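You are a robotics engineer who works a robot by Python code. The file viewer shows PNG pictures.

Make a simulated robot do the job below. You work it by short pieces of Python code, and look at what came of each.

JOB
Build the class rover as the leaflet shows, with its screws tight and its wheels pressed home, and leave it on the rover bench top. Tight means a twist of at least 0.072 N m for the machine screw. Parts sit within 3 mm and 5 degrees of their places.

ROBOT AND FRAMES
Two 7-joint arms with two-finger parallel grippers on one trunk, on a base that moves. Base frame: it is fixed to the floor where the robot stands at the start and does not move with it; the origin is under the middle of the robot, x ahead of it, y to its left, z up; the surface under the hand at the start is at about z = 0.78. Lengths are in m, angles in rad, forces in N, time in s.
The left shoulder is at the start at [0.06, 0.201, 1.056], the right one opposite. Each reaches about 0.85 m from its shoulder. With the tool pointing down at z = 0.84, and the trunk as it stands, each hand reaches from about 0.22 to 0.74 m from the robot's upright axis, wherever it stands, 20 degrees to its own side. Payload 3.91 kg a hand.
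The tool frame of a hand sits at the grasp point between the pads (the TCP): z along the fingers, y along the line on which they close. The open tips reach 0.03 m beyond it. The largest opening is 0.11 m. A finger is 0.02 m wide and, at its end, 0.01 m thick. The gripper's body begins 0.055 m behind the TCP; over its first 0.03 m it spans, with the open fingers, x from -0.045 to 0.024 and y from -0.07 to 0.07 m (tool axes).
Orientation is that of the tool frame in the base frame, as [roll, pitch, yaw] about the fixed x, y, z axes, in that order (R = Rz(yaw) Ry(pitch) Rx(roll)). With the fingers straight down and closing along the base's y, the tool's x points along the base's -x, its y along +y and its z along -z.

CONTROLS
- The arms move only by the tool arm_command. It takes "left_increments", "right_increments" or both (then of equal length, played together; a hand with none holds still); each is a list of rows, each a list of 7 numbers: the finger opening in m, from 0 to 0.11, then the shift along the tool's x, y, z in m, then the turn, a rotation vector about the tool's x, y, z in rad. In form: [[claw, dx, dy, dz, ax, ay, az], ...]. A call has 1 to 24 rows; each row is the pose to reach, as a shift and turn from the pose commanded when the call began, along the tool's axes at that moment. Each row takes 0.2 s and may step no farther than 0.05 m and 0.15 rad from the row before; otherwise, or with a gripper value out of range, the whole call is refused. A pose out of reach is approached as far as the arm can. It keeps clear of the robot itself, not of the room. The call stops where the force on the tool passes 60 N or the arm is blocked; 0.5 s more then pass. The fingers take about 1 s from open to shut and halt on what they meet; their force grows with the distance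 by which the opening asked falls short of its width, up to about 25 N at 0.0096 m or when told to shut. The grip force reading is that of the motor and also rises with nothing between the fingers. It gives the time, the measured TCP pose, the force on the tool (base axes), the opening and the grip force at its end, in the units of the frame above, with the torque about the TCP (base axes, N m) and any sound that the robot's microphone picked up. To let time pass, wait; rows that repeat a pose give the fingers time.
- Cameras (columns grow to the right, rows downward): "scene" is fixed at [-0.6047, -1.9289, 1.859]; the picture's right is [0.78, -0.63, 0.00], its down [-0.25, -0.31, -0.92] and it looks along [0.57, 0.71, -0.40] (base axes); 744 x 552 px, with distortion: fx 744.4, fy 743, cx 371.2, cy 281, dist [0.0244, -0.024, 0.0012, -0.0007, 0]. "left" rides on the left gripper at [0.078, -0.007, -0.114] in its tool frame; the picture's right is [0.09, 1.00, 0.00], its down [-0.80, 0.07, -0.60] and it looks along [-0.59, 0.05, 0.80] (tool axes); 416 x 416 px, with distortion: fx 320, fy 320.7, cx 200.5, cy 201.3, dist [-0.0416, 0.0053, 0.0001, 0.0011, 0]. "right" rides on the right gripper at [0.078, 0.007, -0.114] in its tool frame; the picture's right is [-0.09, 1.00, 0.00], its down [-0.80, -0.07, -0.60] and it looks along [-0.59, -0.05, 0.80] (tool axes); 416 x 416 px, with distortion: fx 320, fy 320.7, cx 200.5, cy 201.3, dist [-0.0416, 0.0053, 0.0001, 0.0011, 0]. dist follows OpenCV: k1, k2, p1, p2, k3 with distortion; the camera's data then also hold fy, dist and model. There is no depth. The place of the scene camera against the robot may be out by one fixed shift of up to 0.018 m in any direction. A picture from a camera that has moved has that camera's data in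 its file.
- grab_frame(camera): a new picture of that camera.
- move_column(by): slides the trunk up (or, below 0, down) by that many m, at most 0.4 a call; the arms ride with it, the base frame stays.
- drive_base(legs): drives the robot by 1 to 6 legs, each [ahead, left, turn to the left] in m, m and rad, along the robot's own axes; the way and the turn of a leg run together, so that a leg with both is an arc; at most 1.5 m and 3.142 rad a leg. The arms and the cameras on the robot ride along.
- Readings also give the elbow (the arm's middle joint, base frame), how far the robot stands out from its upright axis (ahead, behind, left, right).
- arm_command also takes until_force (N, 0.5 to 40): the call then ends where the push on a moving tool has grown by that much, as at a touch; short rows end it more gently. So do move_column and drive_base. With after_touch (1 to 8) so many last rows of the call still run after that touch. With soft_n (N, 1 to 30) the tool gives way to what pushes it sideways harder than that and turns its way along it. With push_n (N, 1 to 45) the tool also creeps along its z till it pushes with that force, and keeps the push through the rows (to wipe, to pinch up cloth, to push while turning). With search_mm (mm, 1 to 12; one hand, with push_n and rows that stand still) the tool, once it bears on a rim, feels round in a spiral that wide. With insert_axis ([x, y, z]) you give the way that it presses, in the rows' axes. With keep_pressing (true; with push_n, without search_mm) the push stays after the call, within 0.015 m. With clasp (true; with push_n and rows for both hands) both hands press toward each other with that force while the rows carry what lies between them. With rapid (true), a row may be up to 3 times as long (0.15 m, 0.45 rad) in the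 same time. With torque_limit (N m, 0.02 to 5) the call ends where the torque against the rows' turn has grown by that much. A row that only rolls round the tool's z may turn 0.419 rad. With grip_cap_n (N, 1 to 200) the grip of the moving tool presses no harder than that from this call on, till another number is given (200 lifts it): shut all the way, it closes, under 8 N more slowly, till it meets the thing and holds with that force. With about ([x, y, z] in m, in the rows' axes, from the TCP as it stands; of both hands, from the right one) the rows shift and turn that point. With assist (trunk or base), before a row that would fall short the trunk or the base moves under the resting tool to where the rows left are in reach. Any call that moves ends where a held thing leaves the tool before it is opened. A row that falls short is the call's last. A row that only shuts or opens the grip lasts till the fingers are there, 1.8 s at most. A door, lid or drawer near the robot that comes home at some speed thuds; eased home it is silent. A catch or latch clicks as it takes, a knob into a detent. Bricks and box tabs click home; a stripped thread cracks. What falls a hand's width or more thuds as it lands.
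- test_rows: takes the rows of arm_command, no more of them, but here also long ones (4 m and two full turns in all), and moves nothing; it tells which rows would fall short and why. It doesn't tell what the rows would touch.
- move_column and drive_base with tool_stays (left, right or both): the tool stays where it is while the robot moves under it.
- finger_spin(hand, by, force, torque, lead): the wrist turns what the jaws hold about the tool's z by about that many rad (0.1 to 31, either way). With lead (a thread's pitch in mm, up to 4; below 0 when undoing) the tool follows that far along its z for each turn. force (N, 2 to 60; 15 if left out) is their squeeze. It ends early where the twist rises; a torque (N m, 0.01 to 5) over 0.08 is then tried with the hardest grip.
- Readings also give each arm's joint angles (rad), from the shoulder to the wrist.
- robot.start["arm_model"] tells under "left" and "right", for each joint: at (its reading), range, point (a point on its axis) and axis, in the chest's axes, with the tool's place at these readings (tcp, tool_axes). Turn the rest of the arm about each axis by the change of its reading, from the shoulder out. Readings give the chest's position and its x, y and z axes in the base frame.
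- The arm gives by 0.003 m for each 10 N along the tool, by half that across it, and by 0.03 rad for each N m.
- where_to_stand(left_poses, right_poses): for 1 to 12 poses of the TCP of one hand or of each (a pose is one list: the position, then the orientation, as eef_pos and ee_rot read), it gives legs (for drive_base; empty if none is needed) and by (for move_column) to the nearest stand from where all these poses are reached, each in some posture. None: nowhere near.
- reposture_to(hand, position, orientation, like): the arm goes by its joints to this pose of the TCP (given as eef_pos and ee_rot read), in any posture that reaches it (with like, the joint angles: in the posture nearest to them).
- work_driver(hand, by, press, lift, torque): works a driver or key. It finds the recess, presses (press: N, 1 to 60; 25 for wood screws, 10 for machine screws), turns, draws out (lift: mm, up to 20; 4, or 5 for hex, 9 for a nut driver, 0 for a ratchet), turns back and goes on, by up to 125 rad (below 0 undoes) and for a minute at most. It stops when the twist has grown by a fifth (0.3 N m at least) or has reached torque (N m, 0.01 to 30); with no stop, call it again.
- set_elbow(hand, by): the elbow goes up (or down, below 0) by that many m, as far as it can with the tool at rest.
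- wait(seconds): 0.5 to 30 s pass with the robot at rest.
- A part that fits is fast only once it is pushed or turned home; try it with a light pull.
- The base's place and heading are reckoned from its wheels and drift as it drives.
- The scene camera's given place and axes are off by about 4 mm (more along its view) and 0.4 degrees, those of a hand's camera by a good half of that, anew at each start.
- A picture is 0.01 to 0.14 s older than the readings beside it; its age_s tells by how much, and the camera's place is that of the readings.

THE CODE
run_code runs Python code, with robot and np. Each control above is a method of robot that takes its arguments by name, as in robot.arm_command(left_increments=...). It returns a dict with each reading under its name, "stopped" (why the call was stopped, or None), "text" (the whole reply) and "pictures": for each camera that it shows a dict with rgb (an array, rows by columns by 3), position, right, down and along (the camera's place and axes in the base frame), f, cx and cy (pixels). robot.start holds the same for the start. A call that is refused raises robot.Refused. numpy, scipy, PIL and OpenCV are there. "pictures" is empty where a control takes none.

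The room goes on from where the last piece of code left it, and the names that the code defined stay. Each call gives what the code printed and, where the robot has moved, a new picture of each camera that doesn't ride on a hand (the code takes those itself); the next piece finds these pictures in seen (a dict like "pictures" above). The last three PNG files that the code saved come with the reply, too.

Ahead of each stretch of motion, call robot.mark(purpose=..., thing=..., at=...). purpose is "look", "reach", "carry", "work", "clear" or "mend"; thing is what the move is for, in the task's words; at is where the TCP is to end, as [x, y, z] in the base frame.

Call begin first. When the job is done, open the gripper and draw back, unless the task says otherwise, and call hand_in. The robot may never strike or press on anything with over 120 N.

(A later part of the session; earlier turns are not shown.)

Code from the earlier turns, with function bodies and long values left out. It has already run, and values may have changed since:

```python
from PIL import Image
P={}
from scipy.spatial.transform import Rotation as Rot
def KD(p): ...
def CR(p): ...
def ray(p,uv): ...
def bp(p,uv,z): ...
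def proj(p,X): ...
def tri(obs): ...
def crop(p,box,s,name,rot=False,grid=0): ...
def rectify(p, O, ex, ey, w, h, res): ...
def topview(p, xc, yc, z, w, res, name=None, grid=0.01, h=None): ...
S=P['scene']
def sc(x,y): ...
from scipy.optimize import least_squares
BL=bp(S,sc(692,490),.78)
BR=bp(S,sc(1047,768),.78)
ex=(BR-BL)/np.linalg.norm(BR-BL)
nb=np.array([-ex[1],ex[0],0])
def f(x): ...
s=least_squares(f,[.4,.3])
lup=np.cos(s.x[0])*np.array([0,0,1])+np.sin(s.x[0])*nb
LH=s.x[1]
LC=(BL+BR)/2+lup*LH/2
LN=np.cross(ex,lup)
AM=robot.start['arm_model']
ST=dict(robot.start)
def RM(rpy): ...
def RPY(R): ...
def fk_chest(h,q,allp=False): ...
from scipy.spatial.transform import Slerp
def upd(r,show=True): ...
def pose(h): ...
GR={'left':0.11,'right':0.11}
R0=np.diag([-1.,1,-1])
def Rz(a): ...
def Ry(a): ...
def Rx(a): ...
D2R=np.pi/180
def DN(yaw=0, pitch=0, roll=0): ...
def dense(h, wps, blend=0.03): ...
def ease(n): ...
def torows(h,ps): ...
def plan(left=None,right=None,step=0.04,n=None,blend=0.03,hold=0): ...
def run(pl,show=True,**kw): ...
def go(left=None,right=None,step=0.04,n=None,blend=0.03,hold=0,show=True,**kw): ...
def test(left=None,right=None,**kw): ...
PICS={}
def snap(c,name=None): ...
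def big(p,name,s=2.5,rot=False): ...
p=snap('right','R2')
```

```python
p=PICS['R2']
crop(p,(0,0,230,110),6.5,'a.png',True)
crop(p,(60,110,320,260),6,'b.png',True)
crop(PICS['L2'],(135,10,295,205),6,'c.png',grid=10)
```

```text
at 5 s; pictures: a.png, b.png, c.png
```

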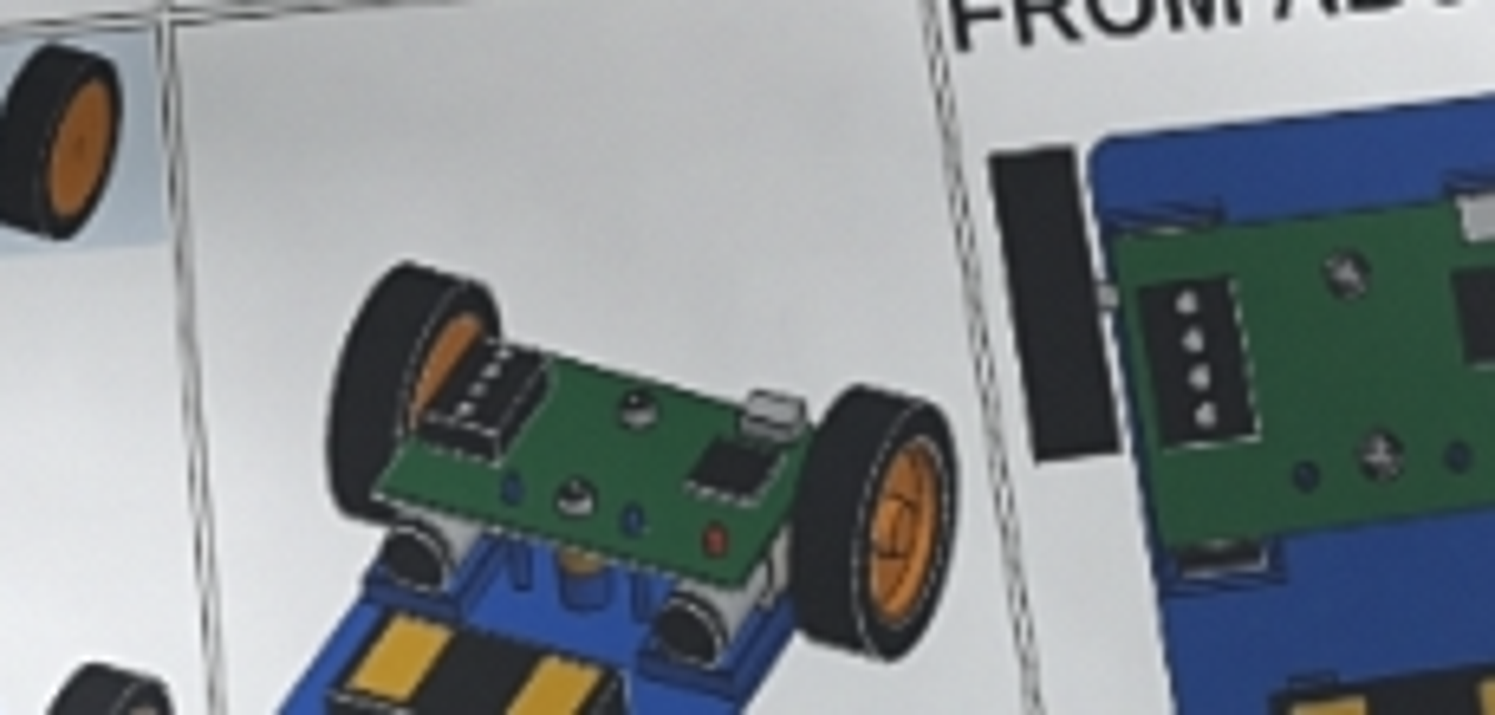

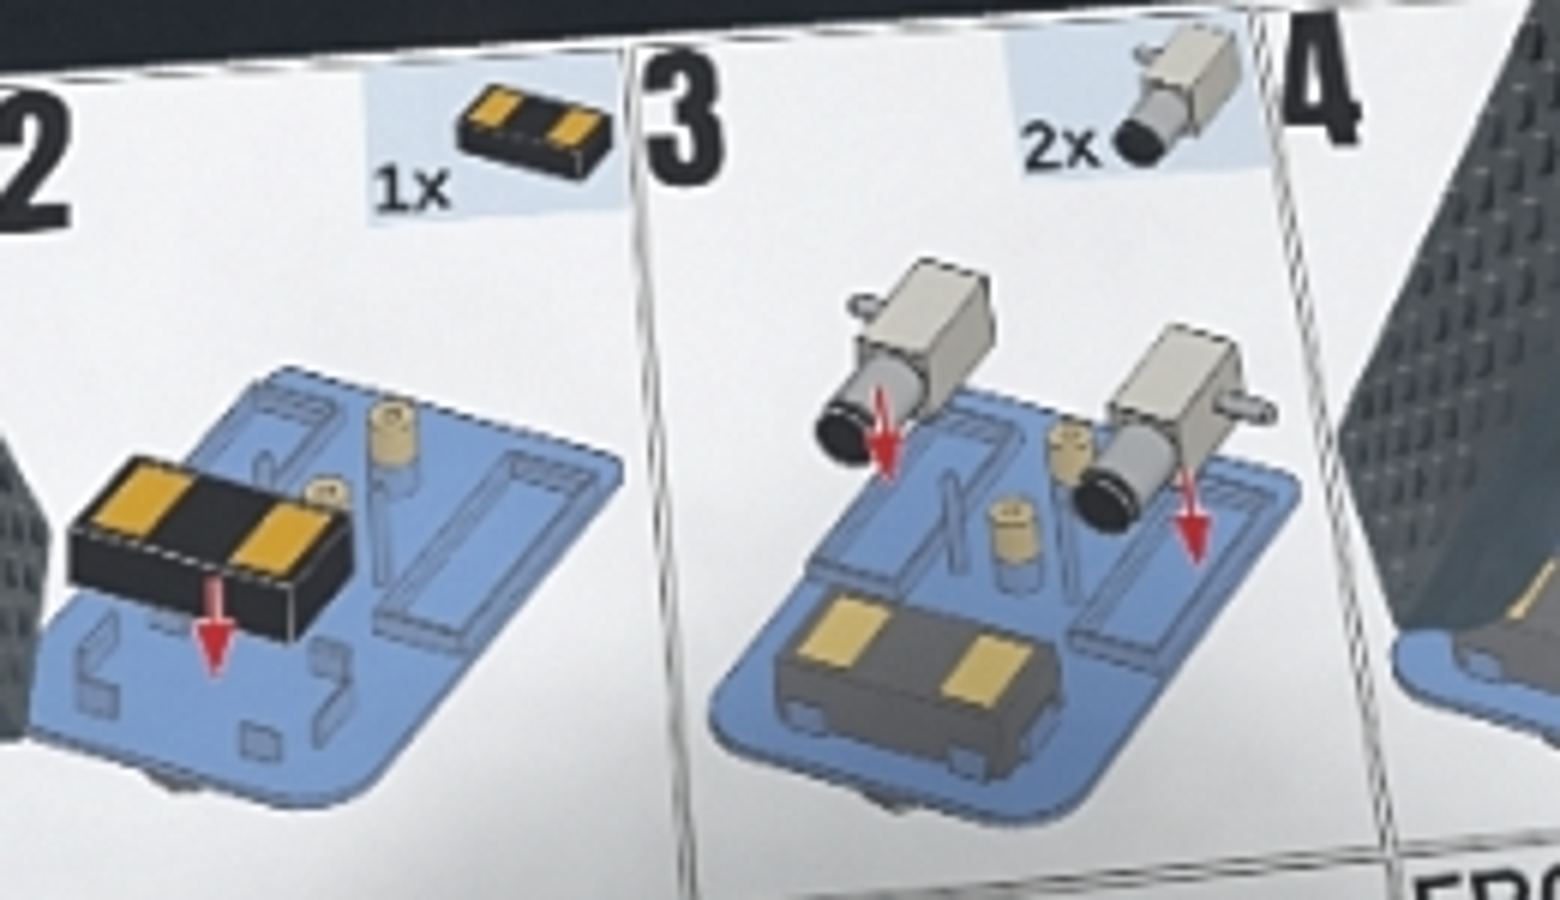

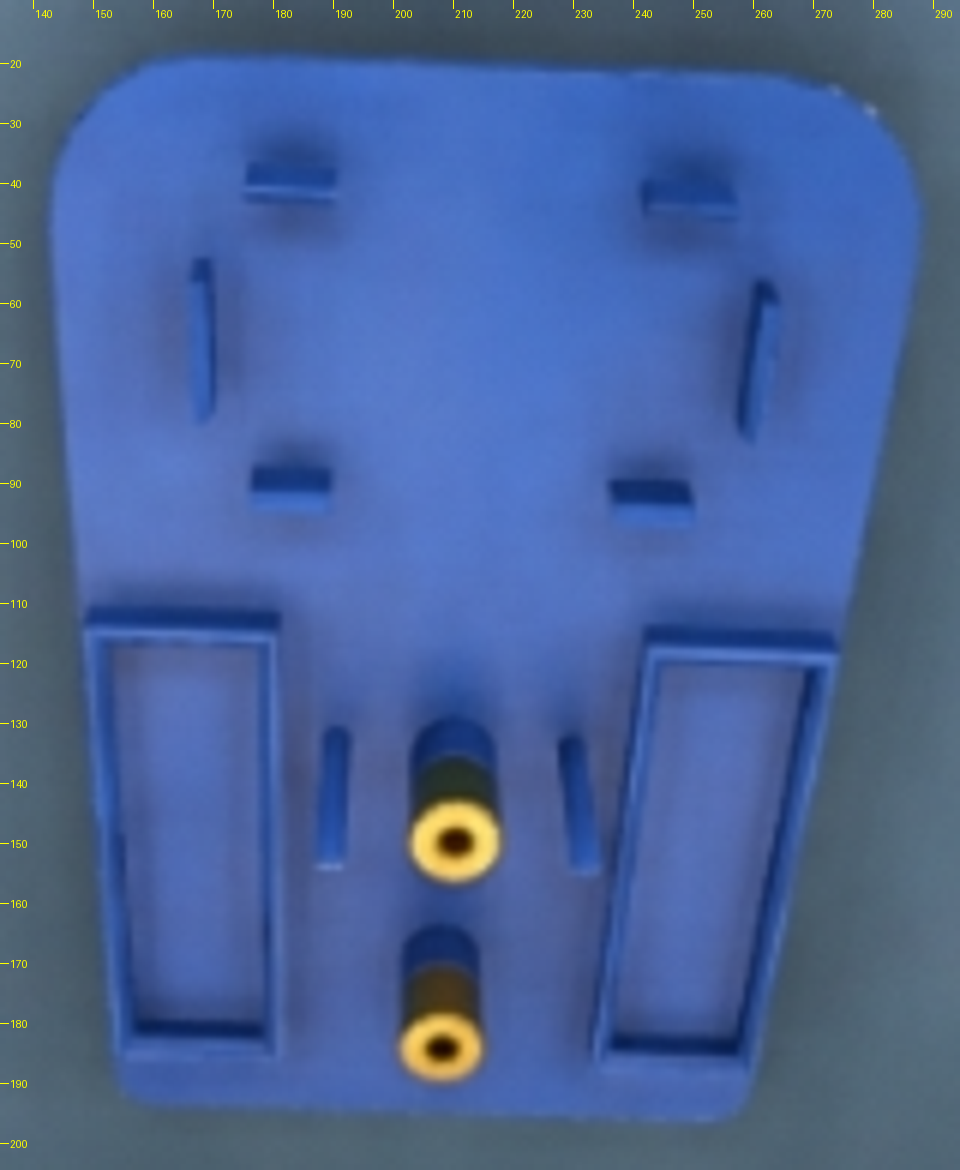

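```python
S1=snap('scene','S1')
crop(PICS['L1'],(175,158,270,250),11,'a.png',grid=5)
crop(S1,(298,262,356,298),22,'b.png',grid=5)
crop(PICS['L1'],(335,130,405,180),14,'c.png',grid=5)
for k in ['L0','L1','L2','R0','R1','R2']:
    p=PICS[k]
    if 'tcp' not in p:
        h='left' if k[0]=='L' else 'right'
        p['tcp']=(np.array(robot.start[h+'_eef_pos']),RM(robot.start[h+'_ee_rot']))
    t,R=p['tcp']; print(k,R.T@(p['position']-t),(R.T@CR(p)).T.ravel())
```

```text
L0 [ 0.0764 -0.0065 -0.1154] [ 0.0888  0.996  -0.0006 -0.801   0.071  -0.5946 -0.5921  0.0533  0.804 ]
L1 [ 0.0786 -0.0068 -0.1146] [ 0.0896  0.996   0.001  -0.8016  0.0726 -0.5934 -0.5911  0.0524  0.8049]
L2 [ 0.0769 -0.0063 -0.1139] [ 0.087   0.9962  0.0016 -0.8011  0.0709 -0.5942 -0.5921  0.0504  0.8042]
R0 [ 0.078   0.0077 -0.1137] [-0.0883  0.9961 -0.0001 -0.7998 -0.071  -0.596  -0.5937 -0.0526  0.8029]
R1 [ 0.0778  0.0062 -0.113 ] [-0.0875  0.9961 -0.0007 -0.8003 -0.0708 -0.5953 -0.593  -0.0516  0.8035]
R2 [ 0.0786  0.006  -0.1155] [-0.0869  0.9962  0.0008 -0.8015 -0.0694 -0.594  -0.5917 -0.0524  0.8045]
at 5 s; pictures: a.png, b.png, c.png
```

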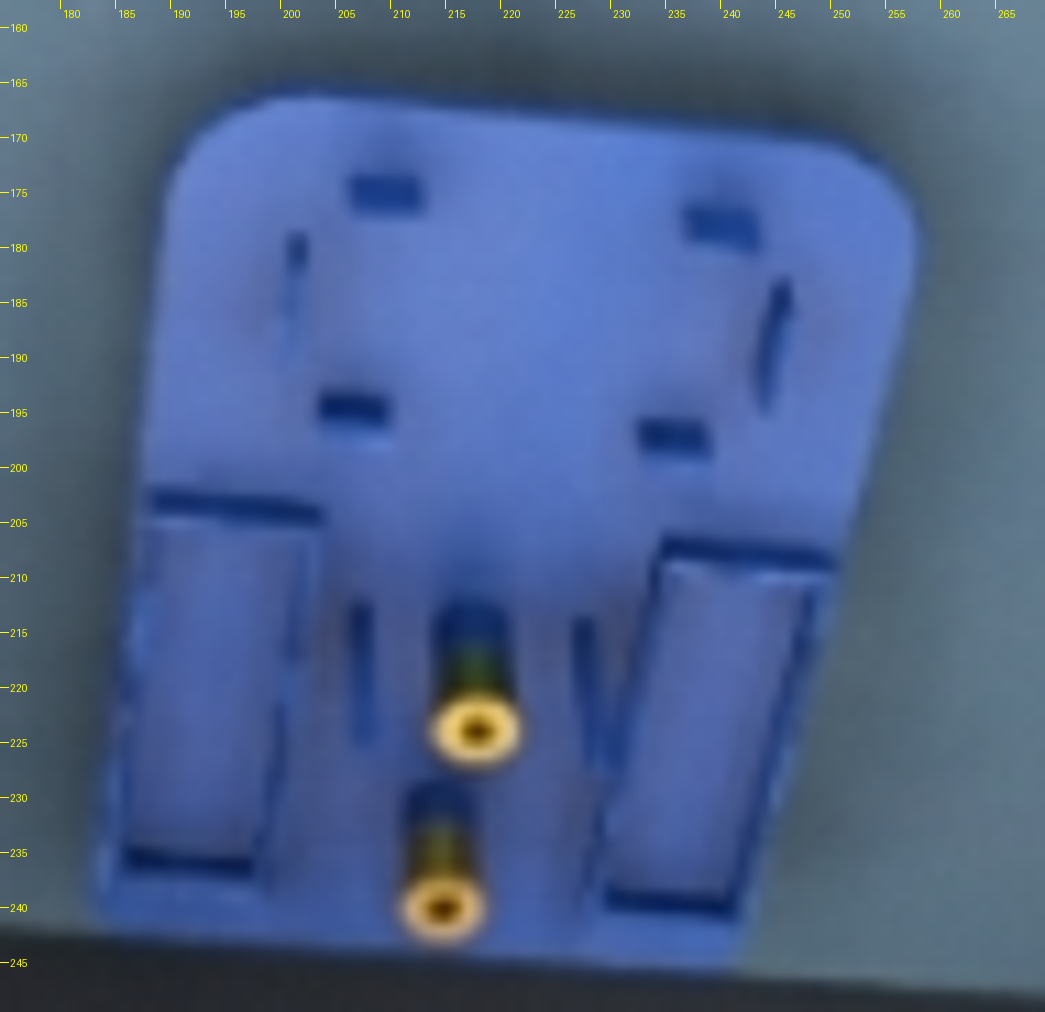

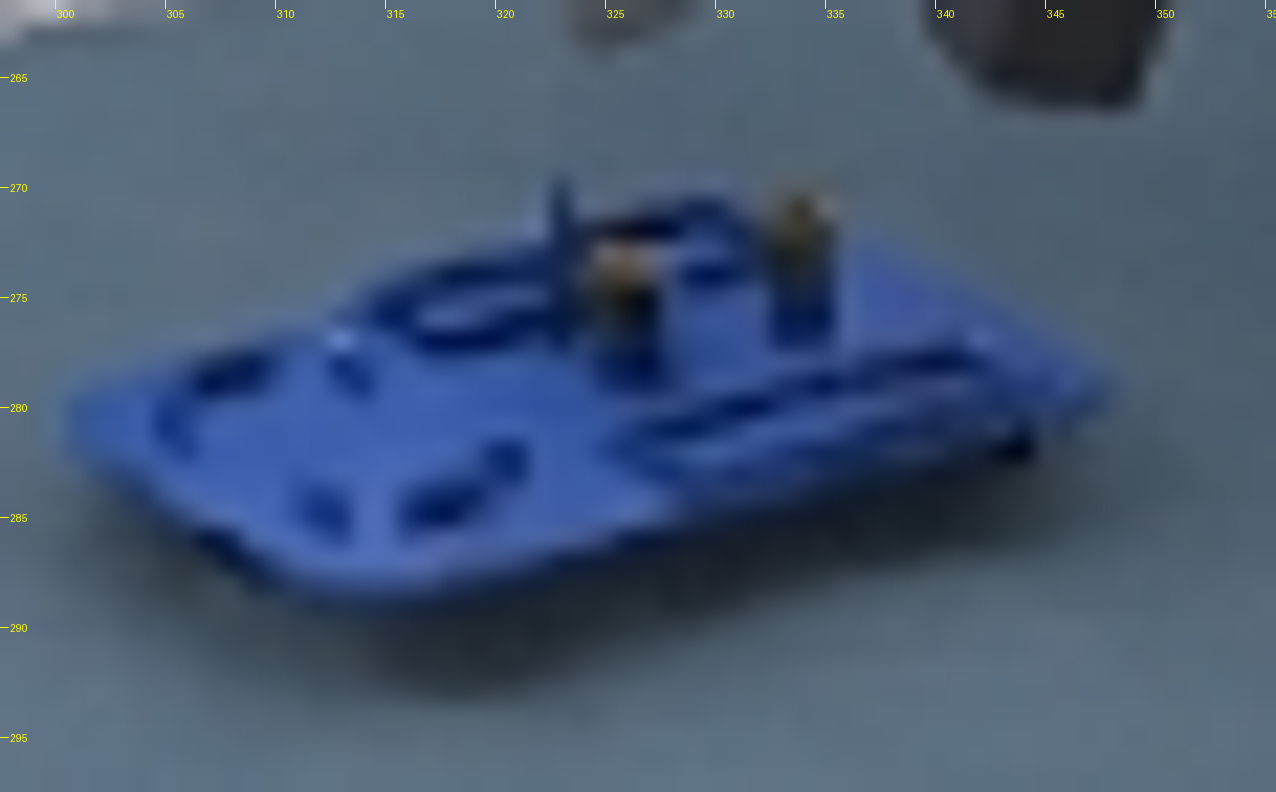

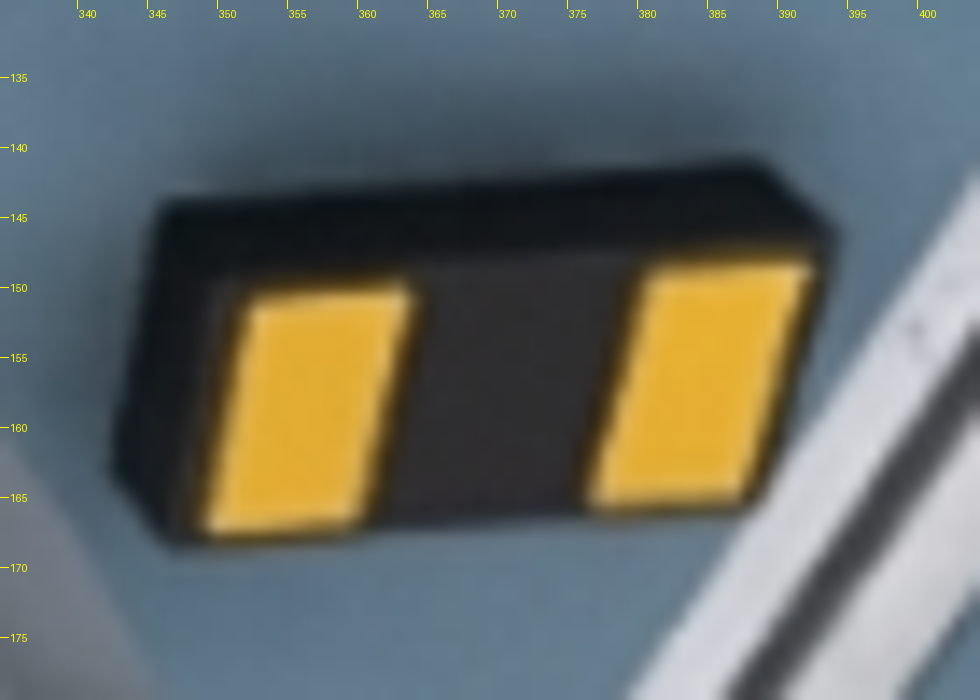

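```python
for i in range(2):
    r=robot.grab_frame(camera='left'); print(r.keys()); print(r['text']); p=r['pictures']['left']; print(p['position'],p['along'],p['right'])
print(PICS['L2']['position'],PICS['L2']['along'])
L1,L2=PICS['L1'],PICS['L2']
print('post1',tri([(L1,(217.9,224.0)),(L2,(210.3,149.8))]))
print('post2',tri([(L1,(214.9,240.1)),(L2,(208.1,184.2))]))
print('tab',tri([(L1,(206.7,194.7)),(L2,(183.0,89.5))]))
print('tab',tri([(L1,(235.8,197.2)),(L2,(243.0,91.7))]))
print('tab',tri([(L1,(209.5,175.1)),(L2,(183.0,38.6))]))
print('pocket',tri([(L1,(191.7,235.9)),(L2,(167.3,181.0))]))
print('pocket',tri([(L1,(235.5,239.6)),(L2,(247.0,183.8))]))
print('pocket',tri([(L1,(196,203.7)),(L2,(165,112.3))]))
print('post1 S',tri([(S1,(325.8,273.0)),(L2,(210.3,149.8))]))
print('post2 S',tri([(S1,(333.9,270.8)),(L2,(208.1,184.2))]))
def fk_base(h,q=None):
    q=ST[h+'_joint angles'] if q is None else q
    p,R=fk_chest(h,q); C=np.array(ST['chest axes']).T
    return C@p+ST['chest position'],C@R
print(fk_base('left')[0],RPY(fk_base('left')[1]),ST['left_eef_pos'],ST['left_ee_rot'],ST['left_joint angles'],ST['chest position'])
```

```text
dict_keys(['stopped', 'text', 'taken', 'pictures'])
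taken
[0.6512 0.0714 1.0283] [ 0.6626 -0.002  -0.7489] [-0.0034  1.     -0.0057]
dict_keys(['stopped', 'text', 'taken', 'pictures'])
taken
[0.6512 0.0714 1.0283] [ 0.6626 -0.002  -0.7489] [-0.0034  1.     -0.0057]
[0.6512 0.0714 1.0283] [ 0.6626 -0.002  -0.7489]
post1 (array([0.784 , 0.0782, 0.8187]), array([0., 0.]))
post2 (array([0.8175, 0.0772, 0.8187]), array([0.0001, 0.0001]))
tab (array([0.7442, 0.0577, 0.8005]), array([0.0001, 0.0001]))
tab (array([0.7462, 0.1018, 0.7989]), array([0.0001, 0.0001]))
tab (array([0.7094, 0.0586, 0.8013]), array([0.0001, 0.0001]))
pocket (array([0.8288, 0.0408, 0.7999]), array([0.0002, 0.0002]))
pocket (array([0.8341, 0.1141, 0.7966]), array([0.0005, 0.0005]))
pocket (array([0.7625, 0.0432, 0.7998]), array([0., 0.]))
post1 S (array([0.7979, 0.0763, 0.8098]), array([0.0073, 0.0073]))
post2 S (array([0.8344, 0.0759, 0.8082]), array([0.0069, 0.0069]))
[0.7368 0.0734 0.9225] [3.1402 0.0882 3.0598] [0.7381, 0.0709, 0.9216] [3.138, 0.088, 3.058] [-0.298, 0.876, -0.023, 1.36, -0.417, 0.958, 0.443] [0.1749, 0.0006, 1.0558]
at 5 s; pictures: none, as the robot has not moved
```

```python
def campose_nom(h):
    s=-1 if h=='left' else 1
    a=0.0877*s; b=36.48*D2R
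    B=np.array([[0,1,0],[-np.cos(b),0,-np.sin(b)],[-np.sin(b),0,np.cos(b)]]).T
    return Rz(a)@np.array([0.0782,0,-0.1143]),Rz(a)@B
for h in('left','right'): print(campose_nom(h))
def tool_from_cam(h,p):
    tc,Rc=campose_nom(h); R=Rot.from_matrix(CR(p)@Rc.T).as_matrix(); return np.array(p['position'])-R@tc,R
TP={};LOG={'left':[],'right':[]};LAST={}
def refresh(hs=('left','right')):
    for h in hs:
        p=robot.grab_frame(camera=h)['pictures'][h]; TP[h]=tool_from_cam(h,p); p['tcp']=TP[h]; LAST[h]=p
        LOG[h].append((TP[h],np.array(ST[h+'_eef_pos']),RM(ST[h+'_ee_rot'])))
def pose(h): return TP[h][0].copy(),TP[h][1].copy()
def upd(r,show=True):
    for k,v in r.items():
        if k not in('pictures',): ST[k]=v
    refresh()
    if show:
        print('t',r.get('t'),'stopped:',r.get('stopped'))
        for h in('left','right'):
            print(' ',h,TP[h][0],'ypr',ypr(TP[h][1]),'F',ST[h+'_contact_force'],'M',ST[h+'_moment'],'w',ST[h+'_grip_width'],'gf',ST[h+'_finger_force'])
        known=('t:','left_','right_','trunk travel','robot x','stands out','chest ','left joints allow','right joints allow')
        for l in r['text'].split('\n'):
            if l.strip() and not l.startswith(known): print('  >',l)
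    return r
def ypr(R):
    e=Rot.from_matrix(R@R0.T).as_euler('ZXY',degrees=True); return np.round([e[0],-e[2],e[1]],2)
def snap(c,name=None):
    p=robot.grab_frame(camera=c)['pictures'][c]
    if c!='scene': p['tcp']=tool_from_cam(c,p)
    if name: PICS[name]=p
    return p
for k in ['L0','L1','L2','R0','R1','R2']:
    h='left' if k[0]=='L' else 'right'; p=PICS[k]; old=p['tcp']; p['tcp']=tool_from_cam(h,p); print(k,p['tcp'][0],ypr(p['tcp'][1]),old[0],ypr(old[1]))
refresh()
topview(L2,0.77,0.08,0.7965,0.13,0.00016,'a.png',0.01,0.18)
R0p,R1p=PICS['R0'],PICS['R1']
crop(R0p,(120,110,240,240),8,'b.png',grid=5);crop(R1p,(90,0,230,140),8,'c.png',grid=5)
```

```text
(array([ 0.0779, -0.0068, -0.1143]), array([[ 0.0876, -0.801 , -0.5923],
       [ 0.9962,  0.0704,  0.0521],
       [ 0.    , -0.5945,  0.8041]]))
(array([ 0.0779,  0.0068, -0.1143]), array([[-0.0876, -0.801 , -0.5923],
       [ 0.9962, -0.0704, -0.0521],
       [ 0.    , -0.5945,  0.8041]]))
L0 [0.3758 0.034  1.0757] [ 0.04 -0.06  0.07] [0.3743 0.0335 1.0746] [-0.03 -0.06  0.03]
L1 [0.55   0.0323 1.0752] [-0.32 -0.25  0.03] [0.5509 0.0322 1.075 ] [-0.44 -0.17  0.09]
L2 [0.7391 0.0711 0.9213] [-4.81  5.03  0.11] [0.7381 0.0709 0.9216] [-4.77  5.04  0.21]
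R0 [ 0.3941 -0.3304  1.0543] [-0.02 -0.07  0.09] [ 0.394  -0.3312  1.0548] [ 0.02 -0.17  0.09]
R1 [ 0.5656 -0.3329  1.0547] [-0.32 -0.11  0.07] [ 0.5654 -0.3324  1.056 ] [-0.32 -0.17  0.03]
R2 [ 0.6888 -0.3855  1.0151] [-9.81 38.06 -0.04] [ 0.6903 -0.3849  1.0147] [-9.81 38.1   0.03]
at 5 s; pictures: a.png, b.png, c.png
```

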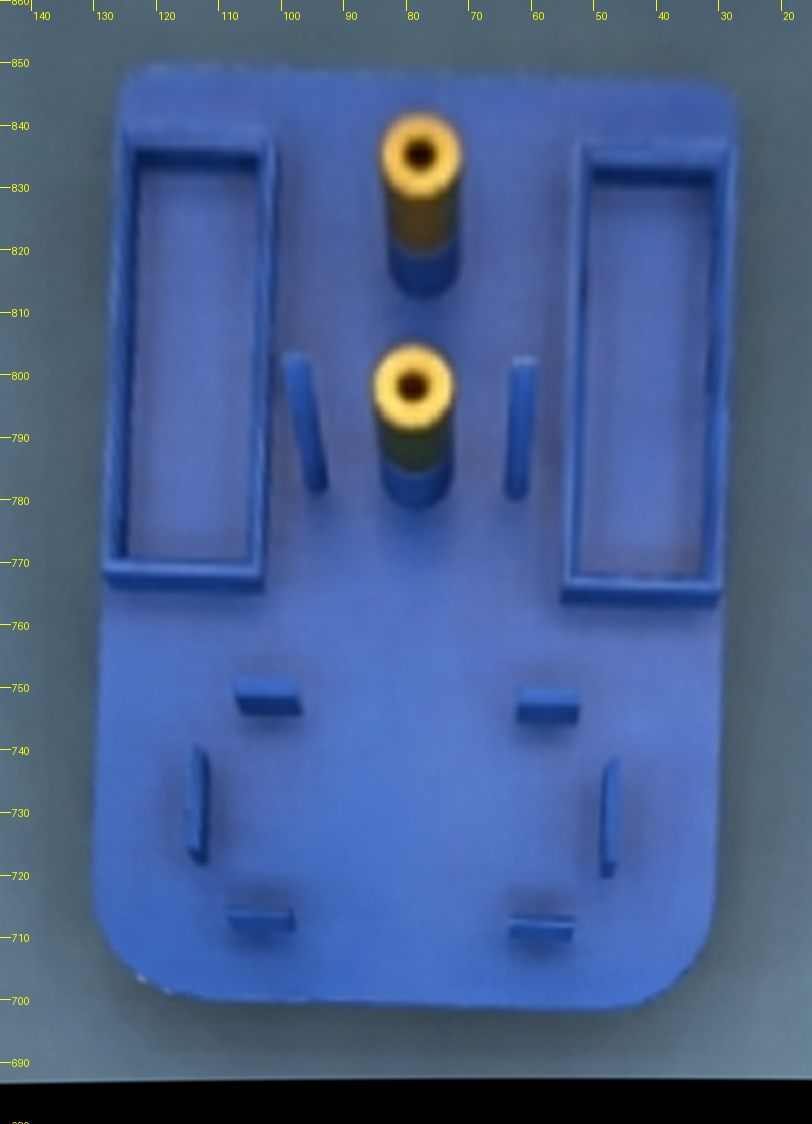

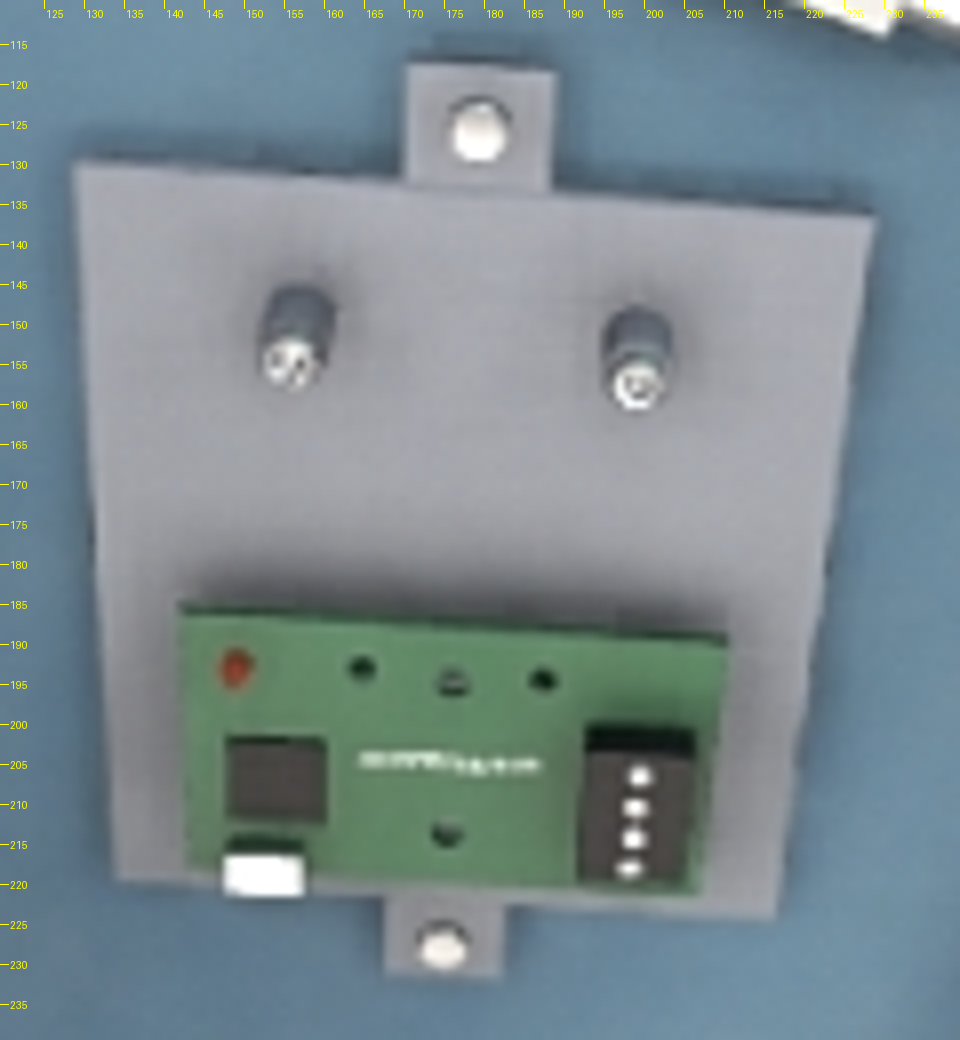

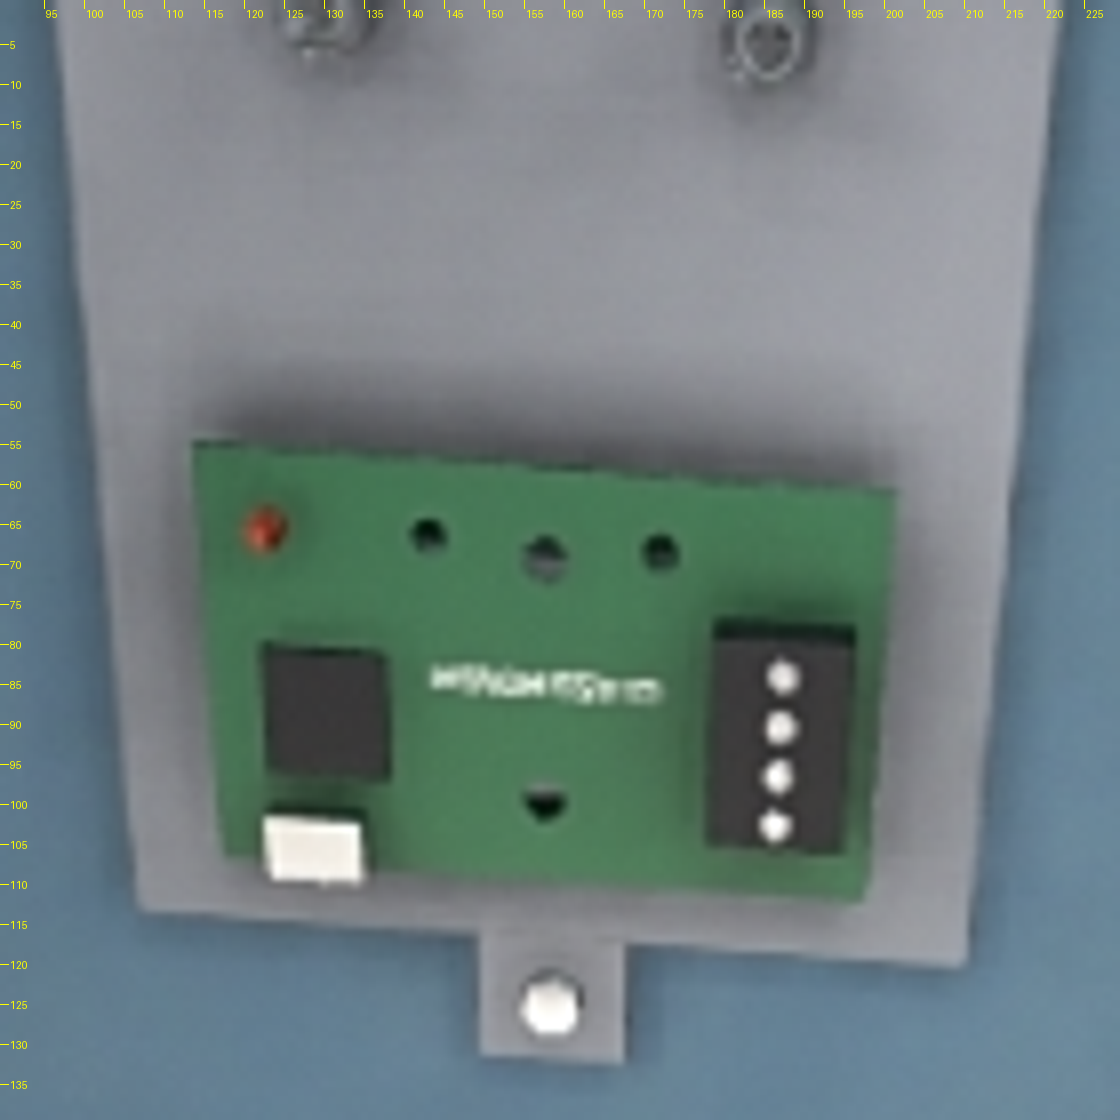

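```python
from PIL import ImageDraw
def overlay(p,box,s,lines=(),pts=(),name=None,grid=5,gain=1.0):
    rgb=np.clip(255*(p['rgb']/255.)**(1/gain),0,255).astype(np.uint8)
    crop(rgb,box,s,'/tmp/_t.png',grid=grid); im=Image.open('/tmp/_t.png').convert('RGB'); d=ImageDraw.Draw(im)
    cv=lambda uv:((uv[0]-box[0]+.5)*s,(uv[1]-box[1]+.5)*s)
    for L in lines:
        col=(255,0,0)
        if isinstance(L,tuple): L,col=L
        d.line([cv(u) for u in proj(p,np.array(L))],fill=col)
    for X in pts:
        x,y=cv(proj(p,np.array(X,float))); d.line([(x-5,y),(x+5,y)],fill=(255,0,255)); d.line([(x,y-5),(x,y+5)],fill=(255,0,255))
    if name: im.save(name)
    return im
def hcat(ims,name):
    W=sum(i.width for i in ims);H=max(i.height for i in ims);o=Image.new('RGB',(W,H));x=0
    for i in ims:o.paste(i,(x,0));x+=i.width
    o.save(name)
def fingerlines(p,w):
    t,R=p['tcp'];out=[]
    for s in(-1,1):
        out.append(np.array([[.01,s*w/2,-.02],[.01,s*w/2,.03],[-.01,s*w/2,.03],[-.01,s*w/2,-.02]])@R.T+t)
        out.append(np.array([[.01,s*w/2,.03],[.01,s*(w/2+.01),.03]])@R.T+t)
    return out
for k,n in(('L2','a.png'),('R1','b.png')):
    p=PICS[k]
    hcat([overlay(p,(25,120,115,250),8,fingerlines(p,.11),gain=1.3),overlay(p,(285,120,375,250),8,fingerlines(p,.11),gain=1.3)],n)
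```

```text
at 5 s; pictures: a.png, _t.png, b.png
```

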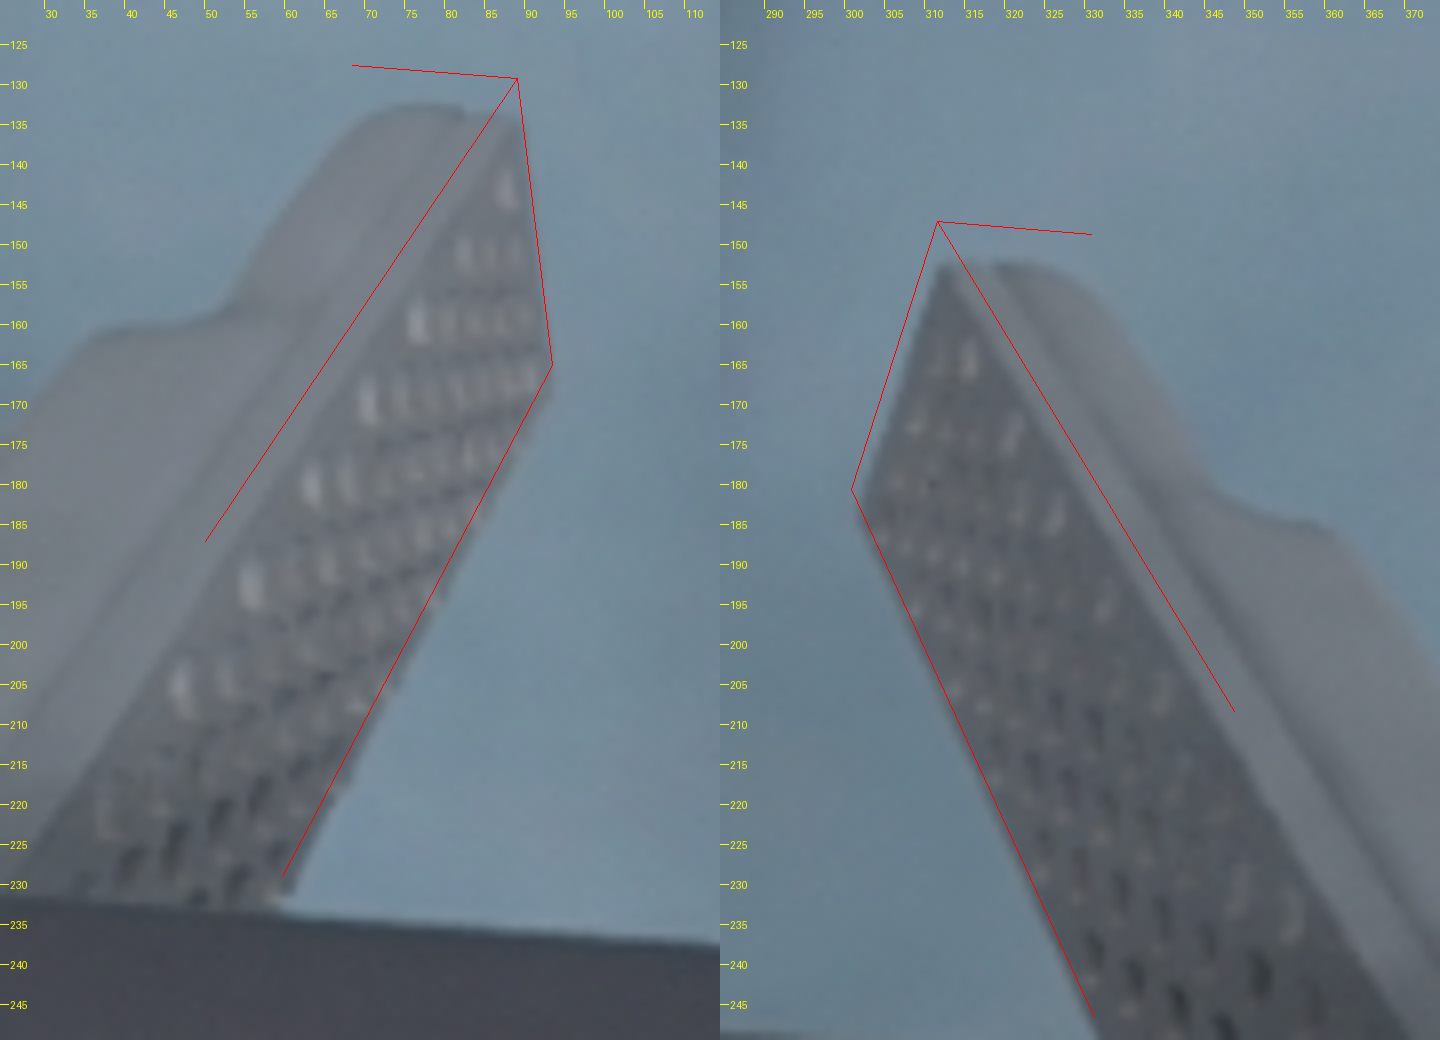

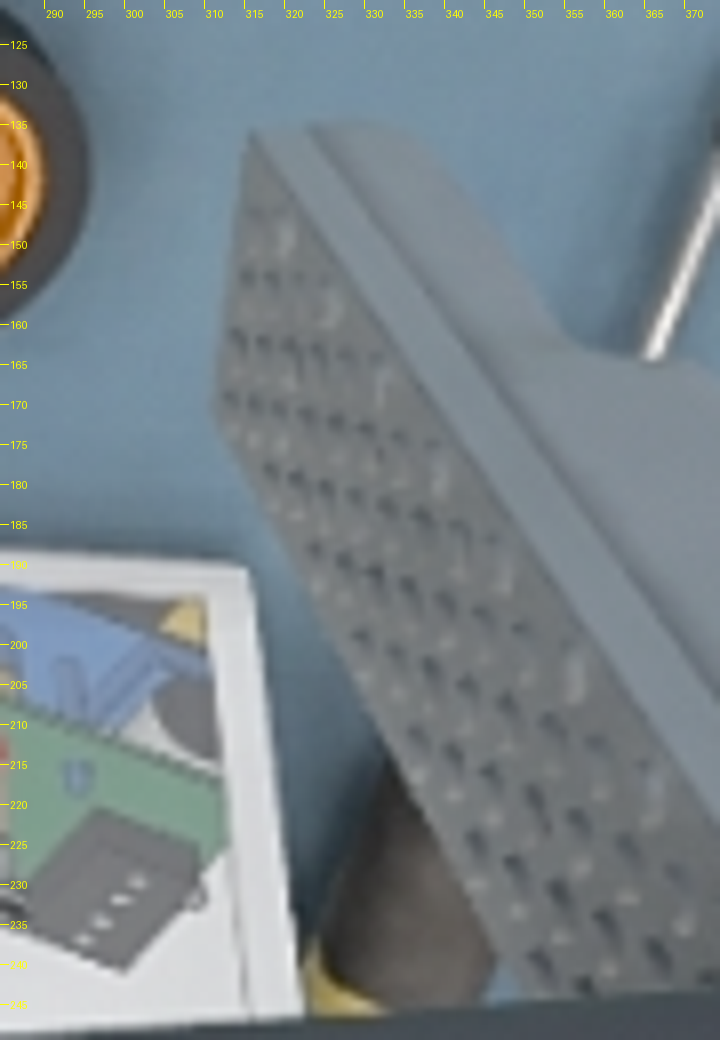

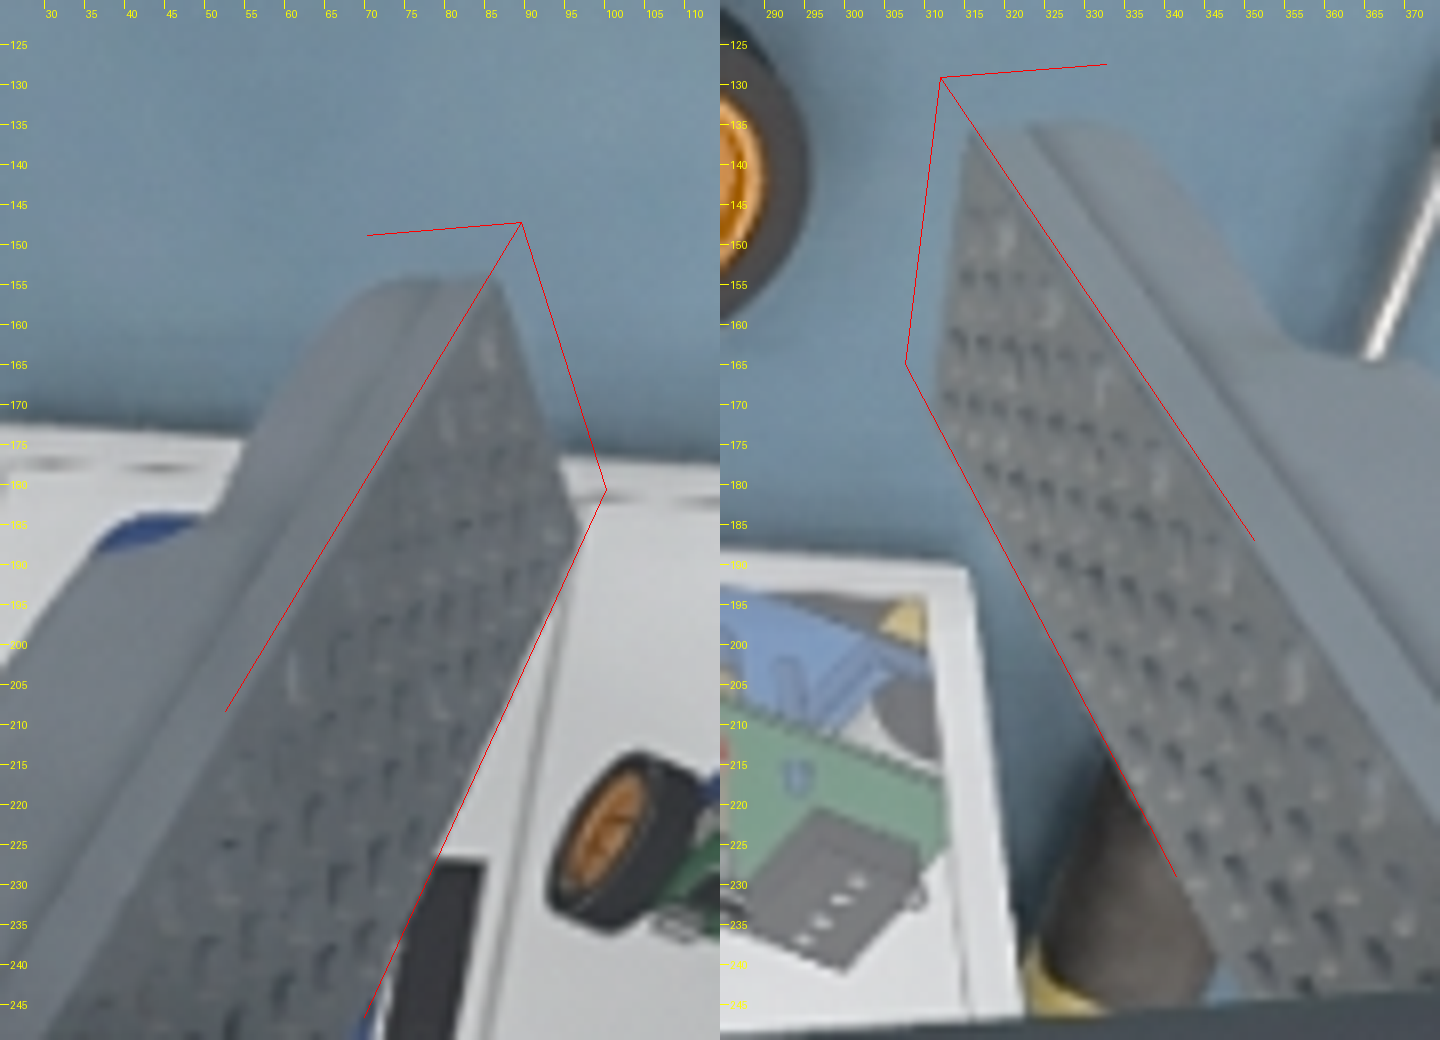

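```python
FO={'left':(PICS['L2'],[(90.0,133.8),(93.6,168.0),(311.8,152.2),(301.8,183.8)]),'right':(PICS['R1'],[(86.5,154.3),(96.7,186.0),(315.6,135.7),(311.3,171.0)])}
TIP={}
for h,(p,uv) in FO.items():
    t,R=p['tcp']
    def f(x):
        X=np.array([[x[3],-.055,0],[-x[3],-.055,0],[x[3],.055,0],[-x[3],.055,0]])@Rz(x[4]).T+x[:3]
        return (proj(p,X@R.T+t)-np.array(uv)).ravel()
    s=least_squares(f,[0,0,.03,.01,0],x_scale=.001);print(h,s.x*1000,s.fun)
    TIP[h]=s.x[:3]
# bench height from the fixed plate's features
print('bolt',tri([(R0p,(174.8,227.8)),(R1p,(158.2,125.3))]))
print('plate corner',tri([(R0p,(133.5,219.2)),(R1p,(106.5,113.2))]),tri([(R0p,(216.5,224.2)),(R1p,(210.2,120.3))]))
for n,a,b in[('h1',(164.7,192.9),(143.0,66.3)),('hc',(176.1,194.8),(157.6,69.2)),('h2',(187.4,194.4),(171.9,68.5)),('hb',(175.3,213.8),(157.6,100.2)),('c1',(142,185.5),(113.4,54.4)),('c2',(210.3,189.7),(201.4,60.8)),('c3',(206.8,221.2),(197.4,112.4)),('screw',(199.1,157.6),(185.6,5.0))]:
    print(n,tri([(R0p,a),(R1p,b)]))
```

```text
left [-1.4719  0.3979 28.7314  9.525   2.5754] [-0.2214  0.1112  0.2381 -0.1343  0.1908 -0.029  -0.2042  0.0456]
right [ 0.0081  0.0088 23.6713  9.4505  1.8559] [-0.1998 -0.2508  0.2123  0.288   0.1724  0.3167 -0.1856 -0.3596]
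bolt (array([ 0.6439, -0.3932,  0.7881]), array([0.0005, 0.0005]))
plate corner (array([ 0.6227, -0.4551,  0.786 ]), array([0.0004, 0.0004])) (array([ 0.6448, -0.3274,  0.7852]), array([0.0005, 0.0005]))
h1 (array([ 0.5698, -0.3968,  0.7976]), array([0.0004, 0.0004]))
hc (array([ 0.5745, -0.3811,  0.7977]), array([0.0004, 0.0004]))
h2 (array([ 0.5753, -0.3652,  0.7975]), array([0.0004, 0.0004]))
hb (array([ 0.6094, -0.3872,  0.7966]), array([0.0004, 0.0004]))
c1 (array([ 0.5541, -0.4263,  0.7983]), array([0.0004, 0.0004]))
c2 (array([ 0.5705, -0.332 ,  0.797 ]), array([0.0002, 0.0002]))
c3 (array([ 0.6295, -0.3418,  0.7946]), array([0.0006, 0.0006]))
screw (array([ 0.5153, -0.3428,  0.8028]), array([0.0002, 0.0002]))
at 5 s; pictures: none, as the robot has not moved
```

```python
CAL={h:[np.array([0,0,.0295])-TIP[h],np.zeros(3)] for h in TIP}
def cal(p,c=None):
    h=p['hand']; c=c or CAL[h]; t,R=p['tcp']; tc,Rc=campose_nom(h)
    # rotation error is taken about the fingertips' middle, which is measured
    E=Rot.from_rotvec(c[1]).as_matrix(); o=np.array([0,0,.0295])
    p['position']=t+R@(o+E@(tc+c[0]-o)); M=R@E@Rc
    p['right'],p['down'],p['along']=M[:,0],M[:,1],M[:,2]; return p
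def snap(c,name=None):
    p=dict(robot.grab_frame(camera=c)['pictures'][c])
    if c!='scene': p['tcp']=tool_from_cam(c,p); p['hand']=c; p['w']=ST[c+'_grip_width']; cal(p)
    if name: PICS[name]=p
    return p
for k in ['L0','L1','L2','R0','R1','R2']:
    PICS[k]['hand']='left' if k[0]=='L' else 'right'; cal(PICS[k])
def overlay(p,box,s,lines=(),pts=(),name=None,grid=5,gain=1.0):
    rgb=np.clip(255*(p['rgb']/255.)**(1/gain),0,255).astype(np.uint8)
    im=Image.fromarray(rgb).crop(box).resize((int((box[2]-box[0])*s),int((box[3]-box[1])*s)),Image.BICUBIC); d=ImageDraw.Draw(im)
    if grid:
        for u in range((box[0]//grid+1)*grid,box[2],grid):
            x=(u-box[0]+.5)*s; d.line([(x,0),(x,8)],fill=(255,255,0)); d.text((x+2,8),str(u),fill=(255,255,0))
        for v in range((box[1]//grid+1)*grid,box[3],grid):
            y=(v-box[1]+.5)*s; d.line([(0,y),(8,y)],fill=(255,255,0)); d.text((10,y-5),str(v),fill=(255,255,0))
    cv=lambda uv:((uv[0]-box[0]+.5)*s,(uv[1]-box[1]+.5)*s)
    for L in lines:
        col=(255,0,0)
        if isinstance(L,tuple): L,col=L
        d.line([cv(u) for u in proj(p,np.array(L))],fill=col)
    for X in pts:
        x,y=cv(proj(p,np.array(X,float))); d.line([(x-5,y),(x+5,y)],fill=(255,0,255)); d.line([(x,y-5),(x,y+5)],fill=(255,0,255))
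    if name: im.save(name)
    return im
print(tri([(L1,(217.9,224.0)),(L2,(210.3,149.8))]))
g=np.array([0.772,0.0786,0.817])
robot.mark(purpose='reach',thing='chassis',at=g.tolist())
go(left=[(g+[0,0,.05],DN(-1.4)),(g,)],step=0.03,blend=0.02)
p=snap('left','L3');big(p,'l.png',3)
```

```text
(array([0.7827, 0.0779, 0.8177]), array([0., 0.]))
t 6.6 stopped: None
  left [0.7699 0.0767 0.8161] ypr [-1.72 -0.02 -0.21] F [0.0, -1.3, 0.6] M [-0.03, 0.01, 0.0] w 0.1096 gf 0.0
  right [ 0.6888 -0.3857  1.0151] ypr [-9.81 38.05 -0.05] F [0.4, 0.2, -0.5] M [-0.02, -0.01, -0.01] w 0.1099 gf 0.1
at 7 s; pictures: scene, l.png
```

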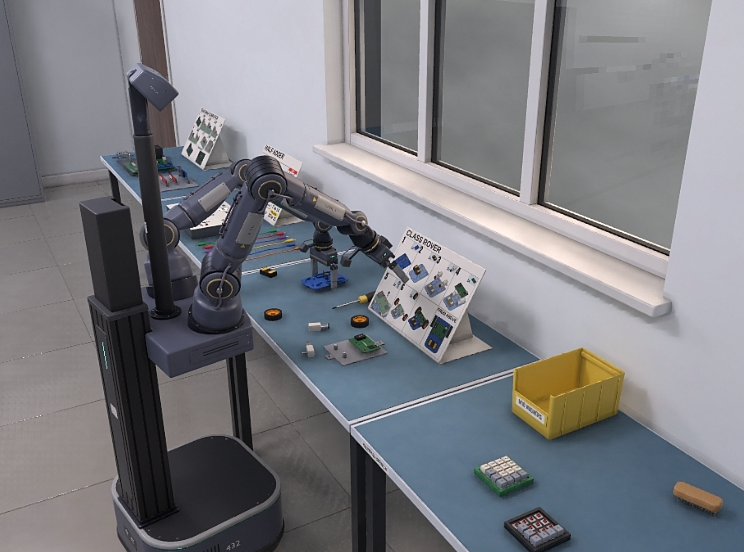

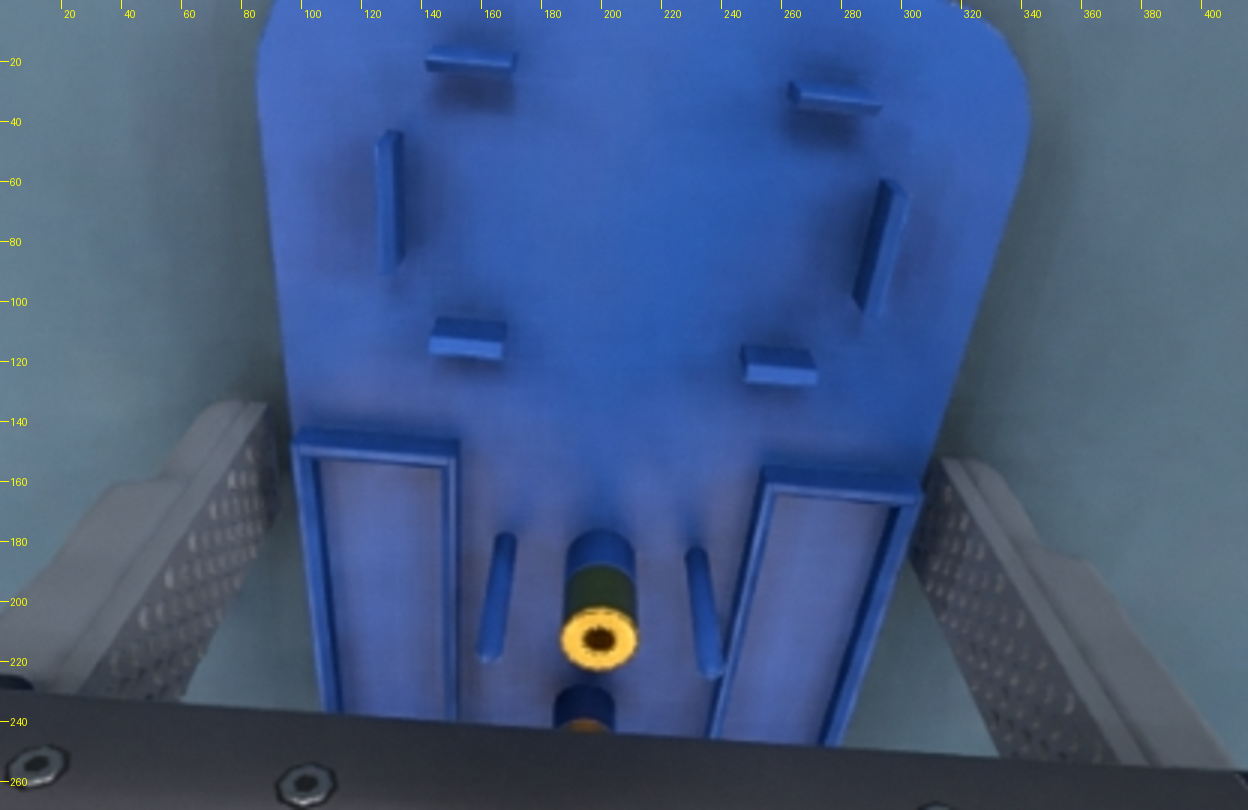

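```python
L3=PICS['L3']
overlay(L3,(90,135,210,245),11,name='a.png',gain=1.3)
overlay(L3,(190,135,310,255),11,name='b.png',gain=1.3)
overlay(L3,(115,5,310,135),7.5,name='c.png',gain=1.3)
print(tri([(L1,(217.9,224.0)),(L2,(210.3,149.8)),(L3,(199.3,212.3))]))
```

```text
(array([0.7834, 0.0775, 0.8152]), array([0.0012, 0.0008, 0.002 ]))
at 7 s; pictures: a.png, b.png, c.png
```

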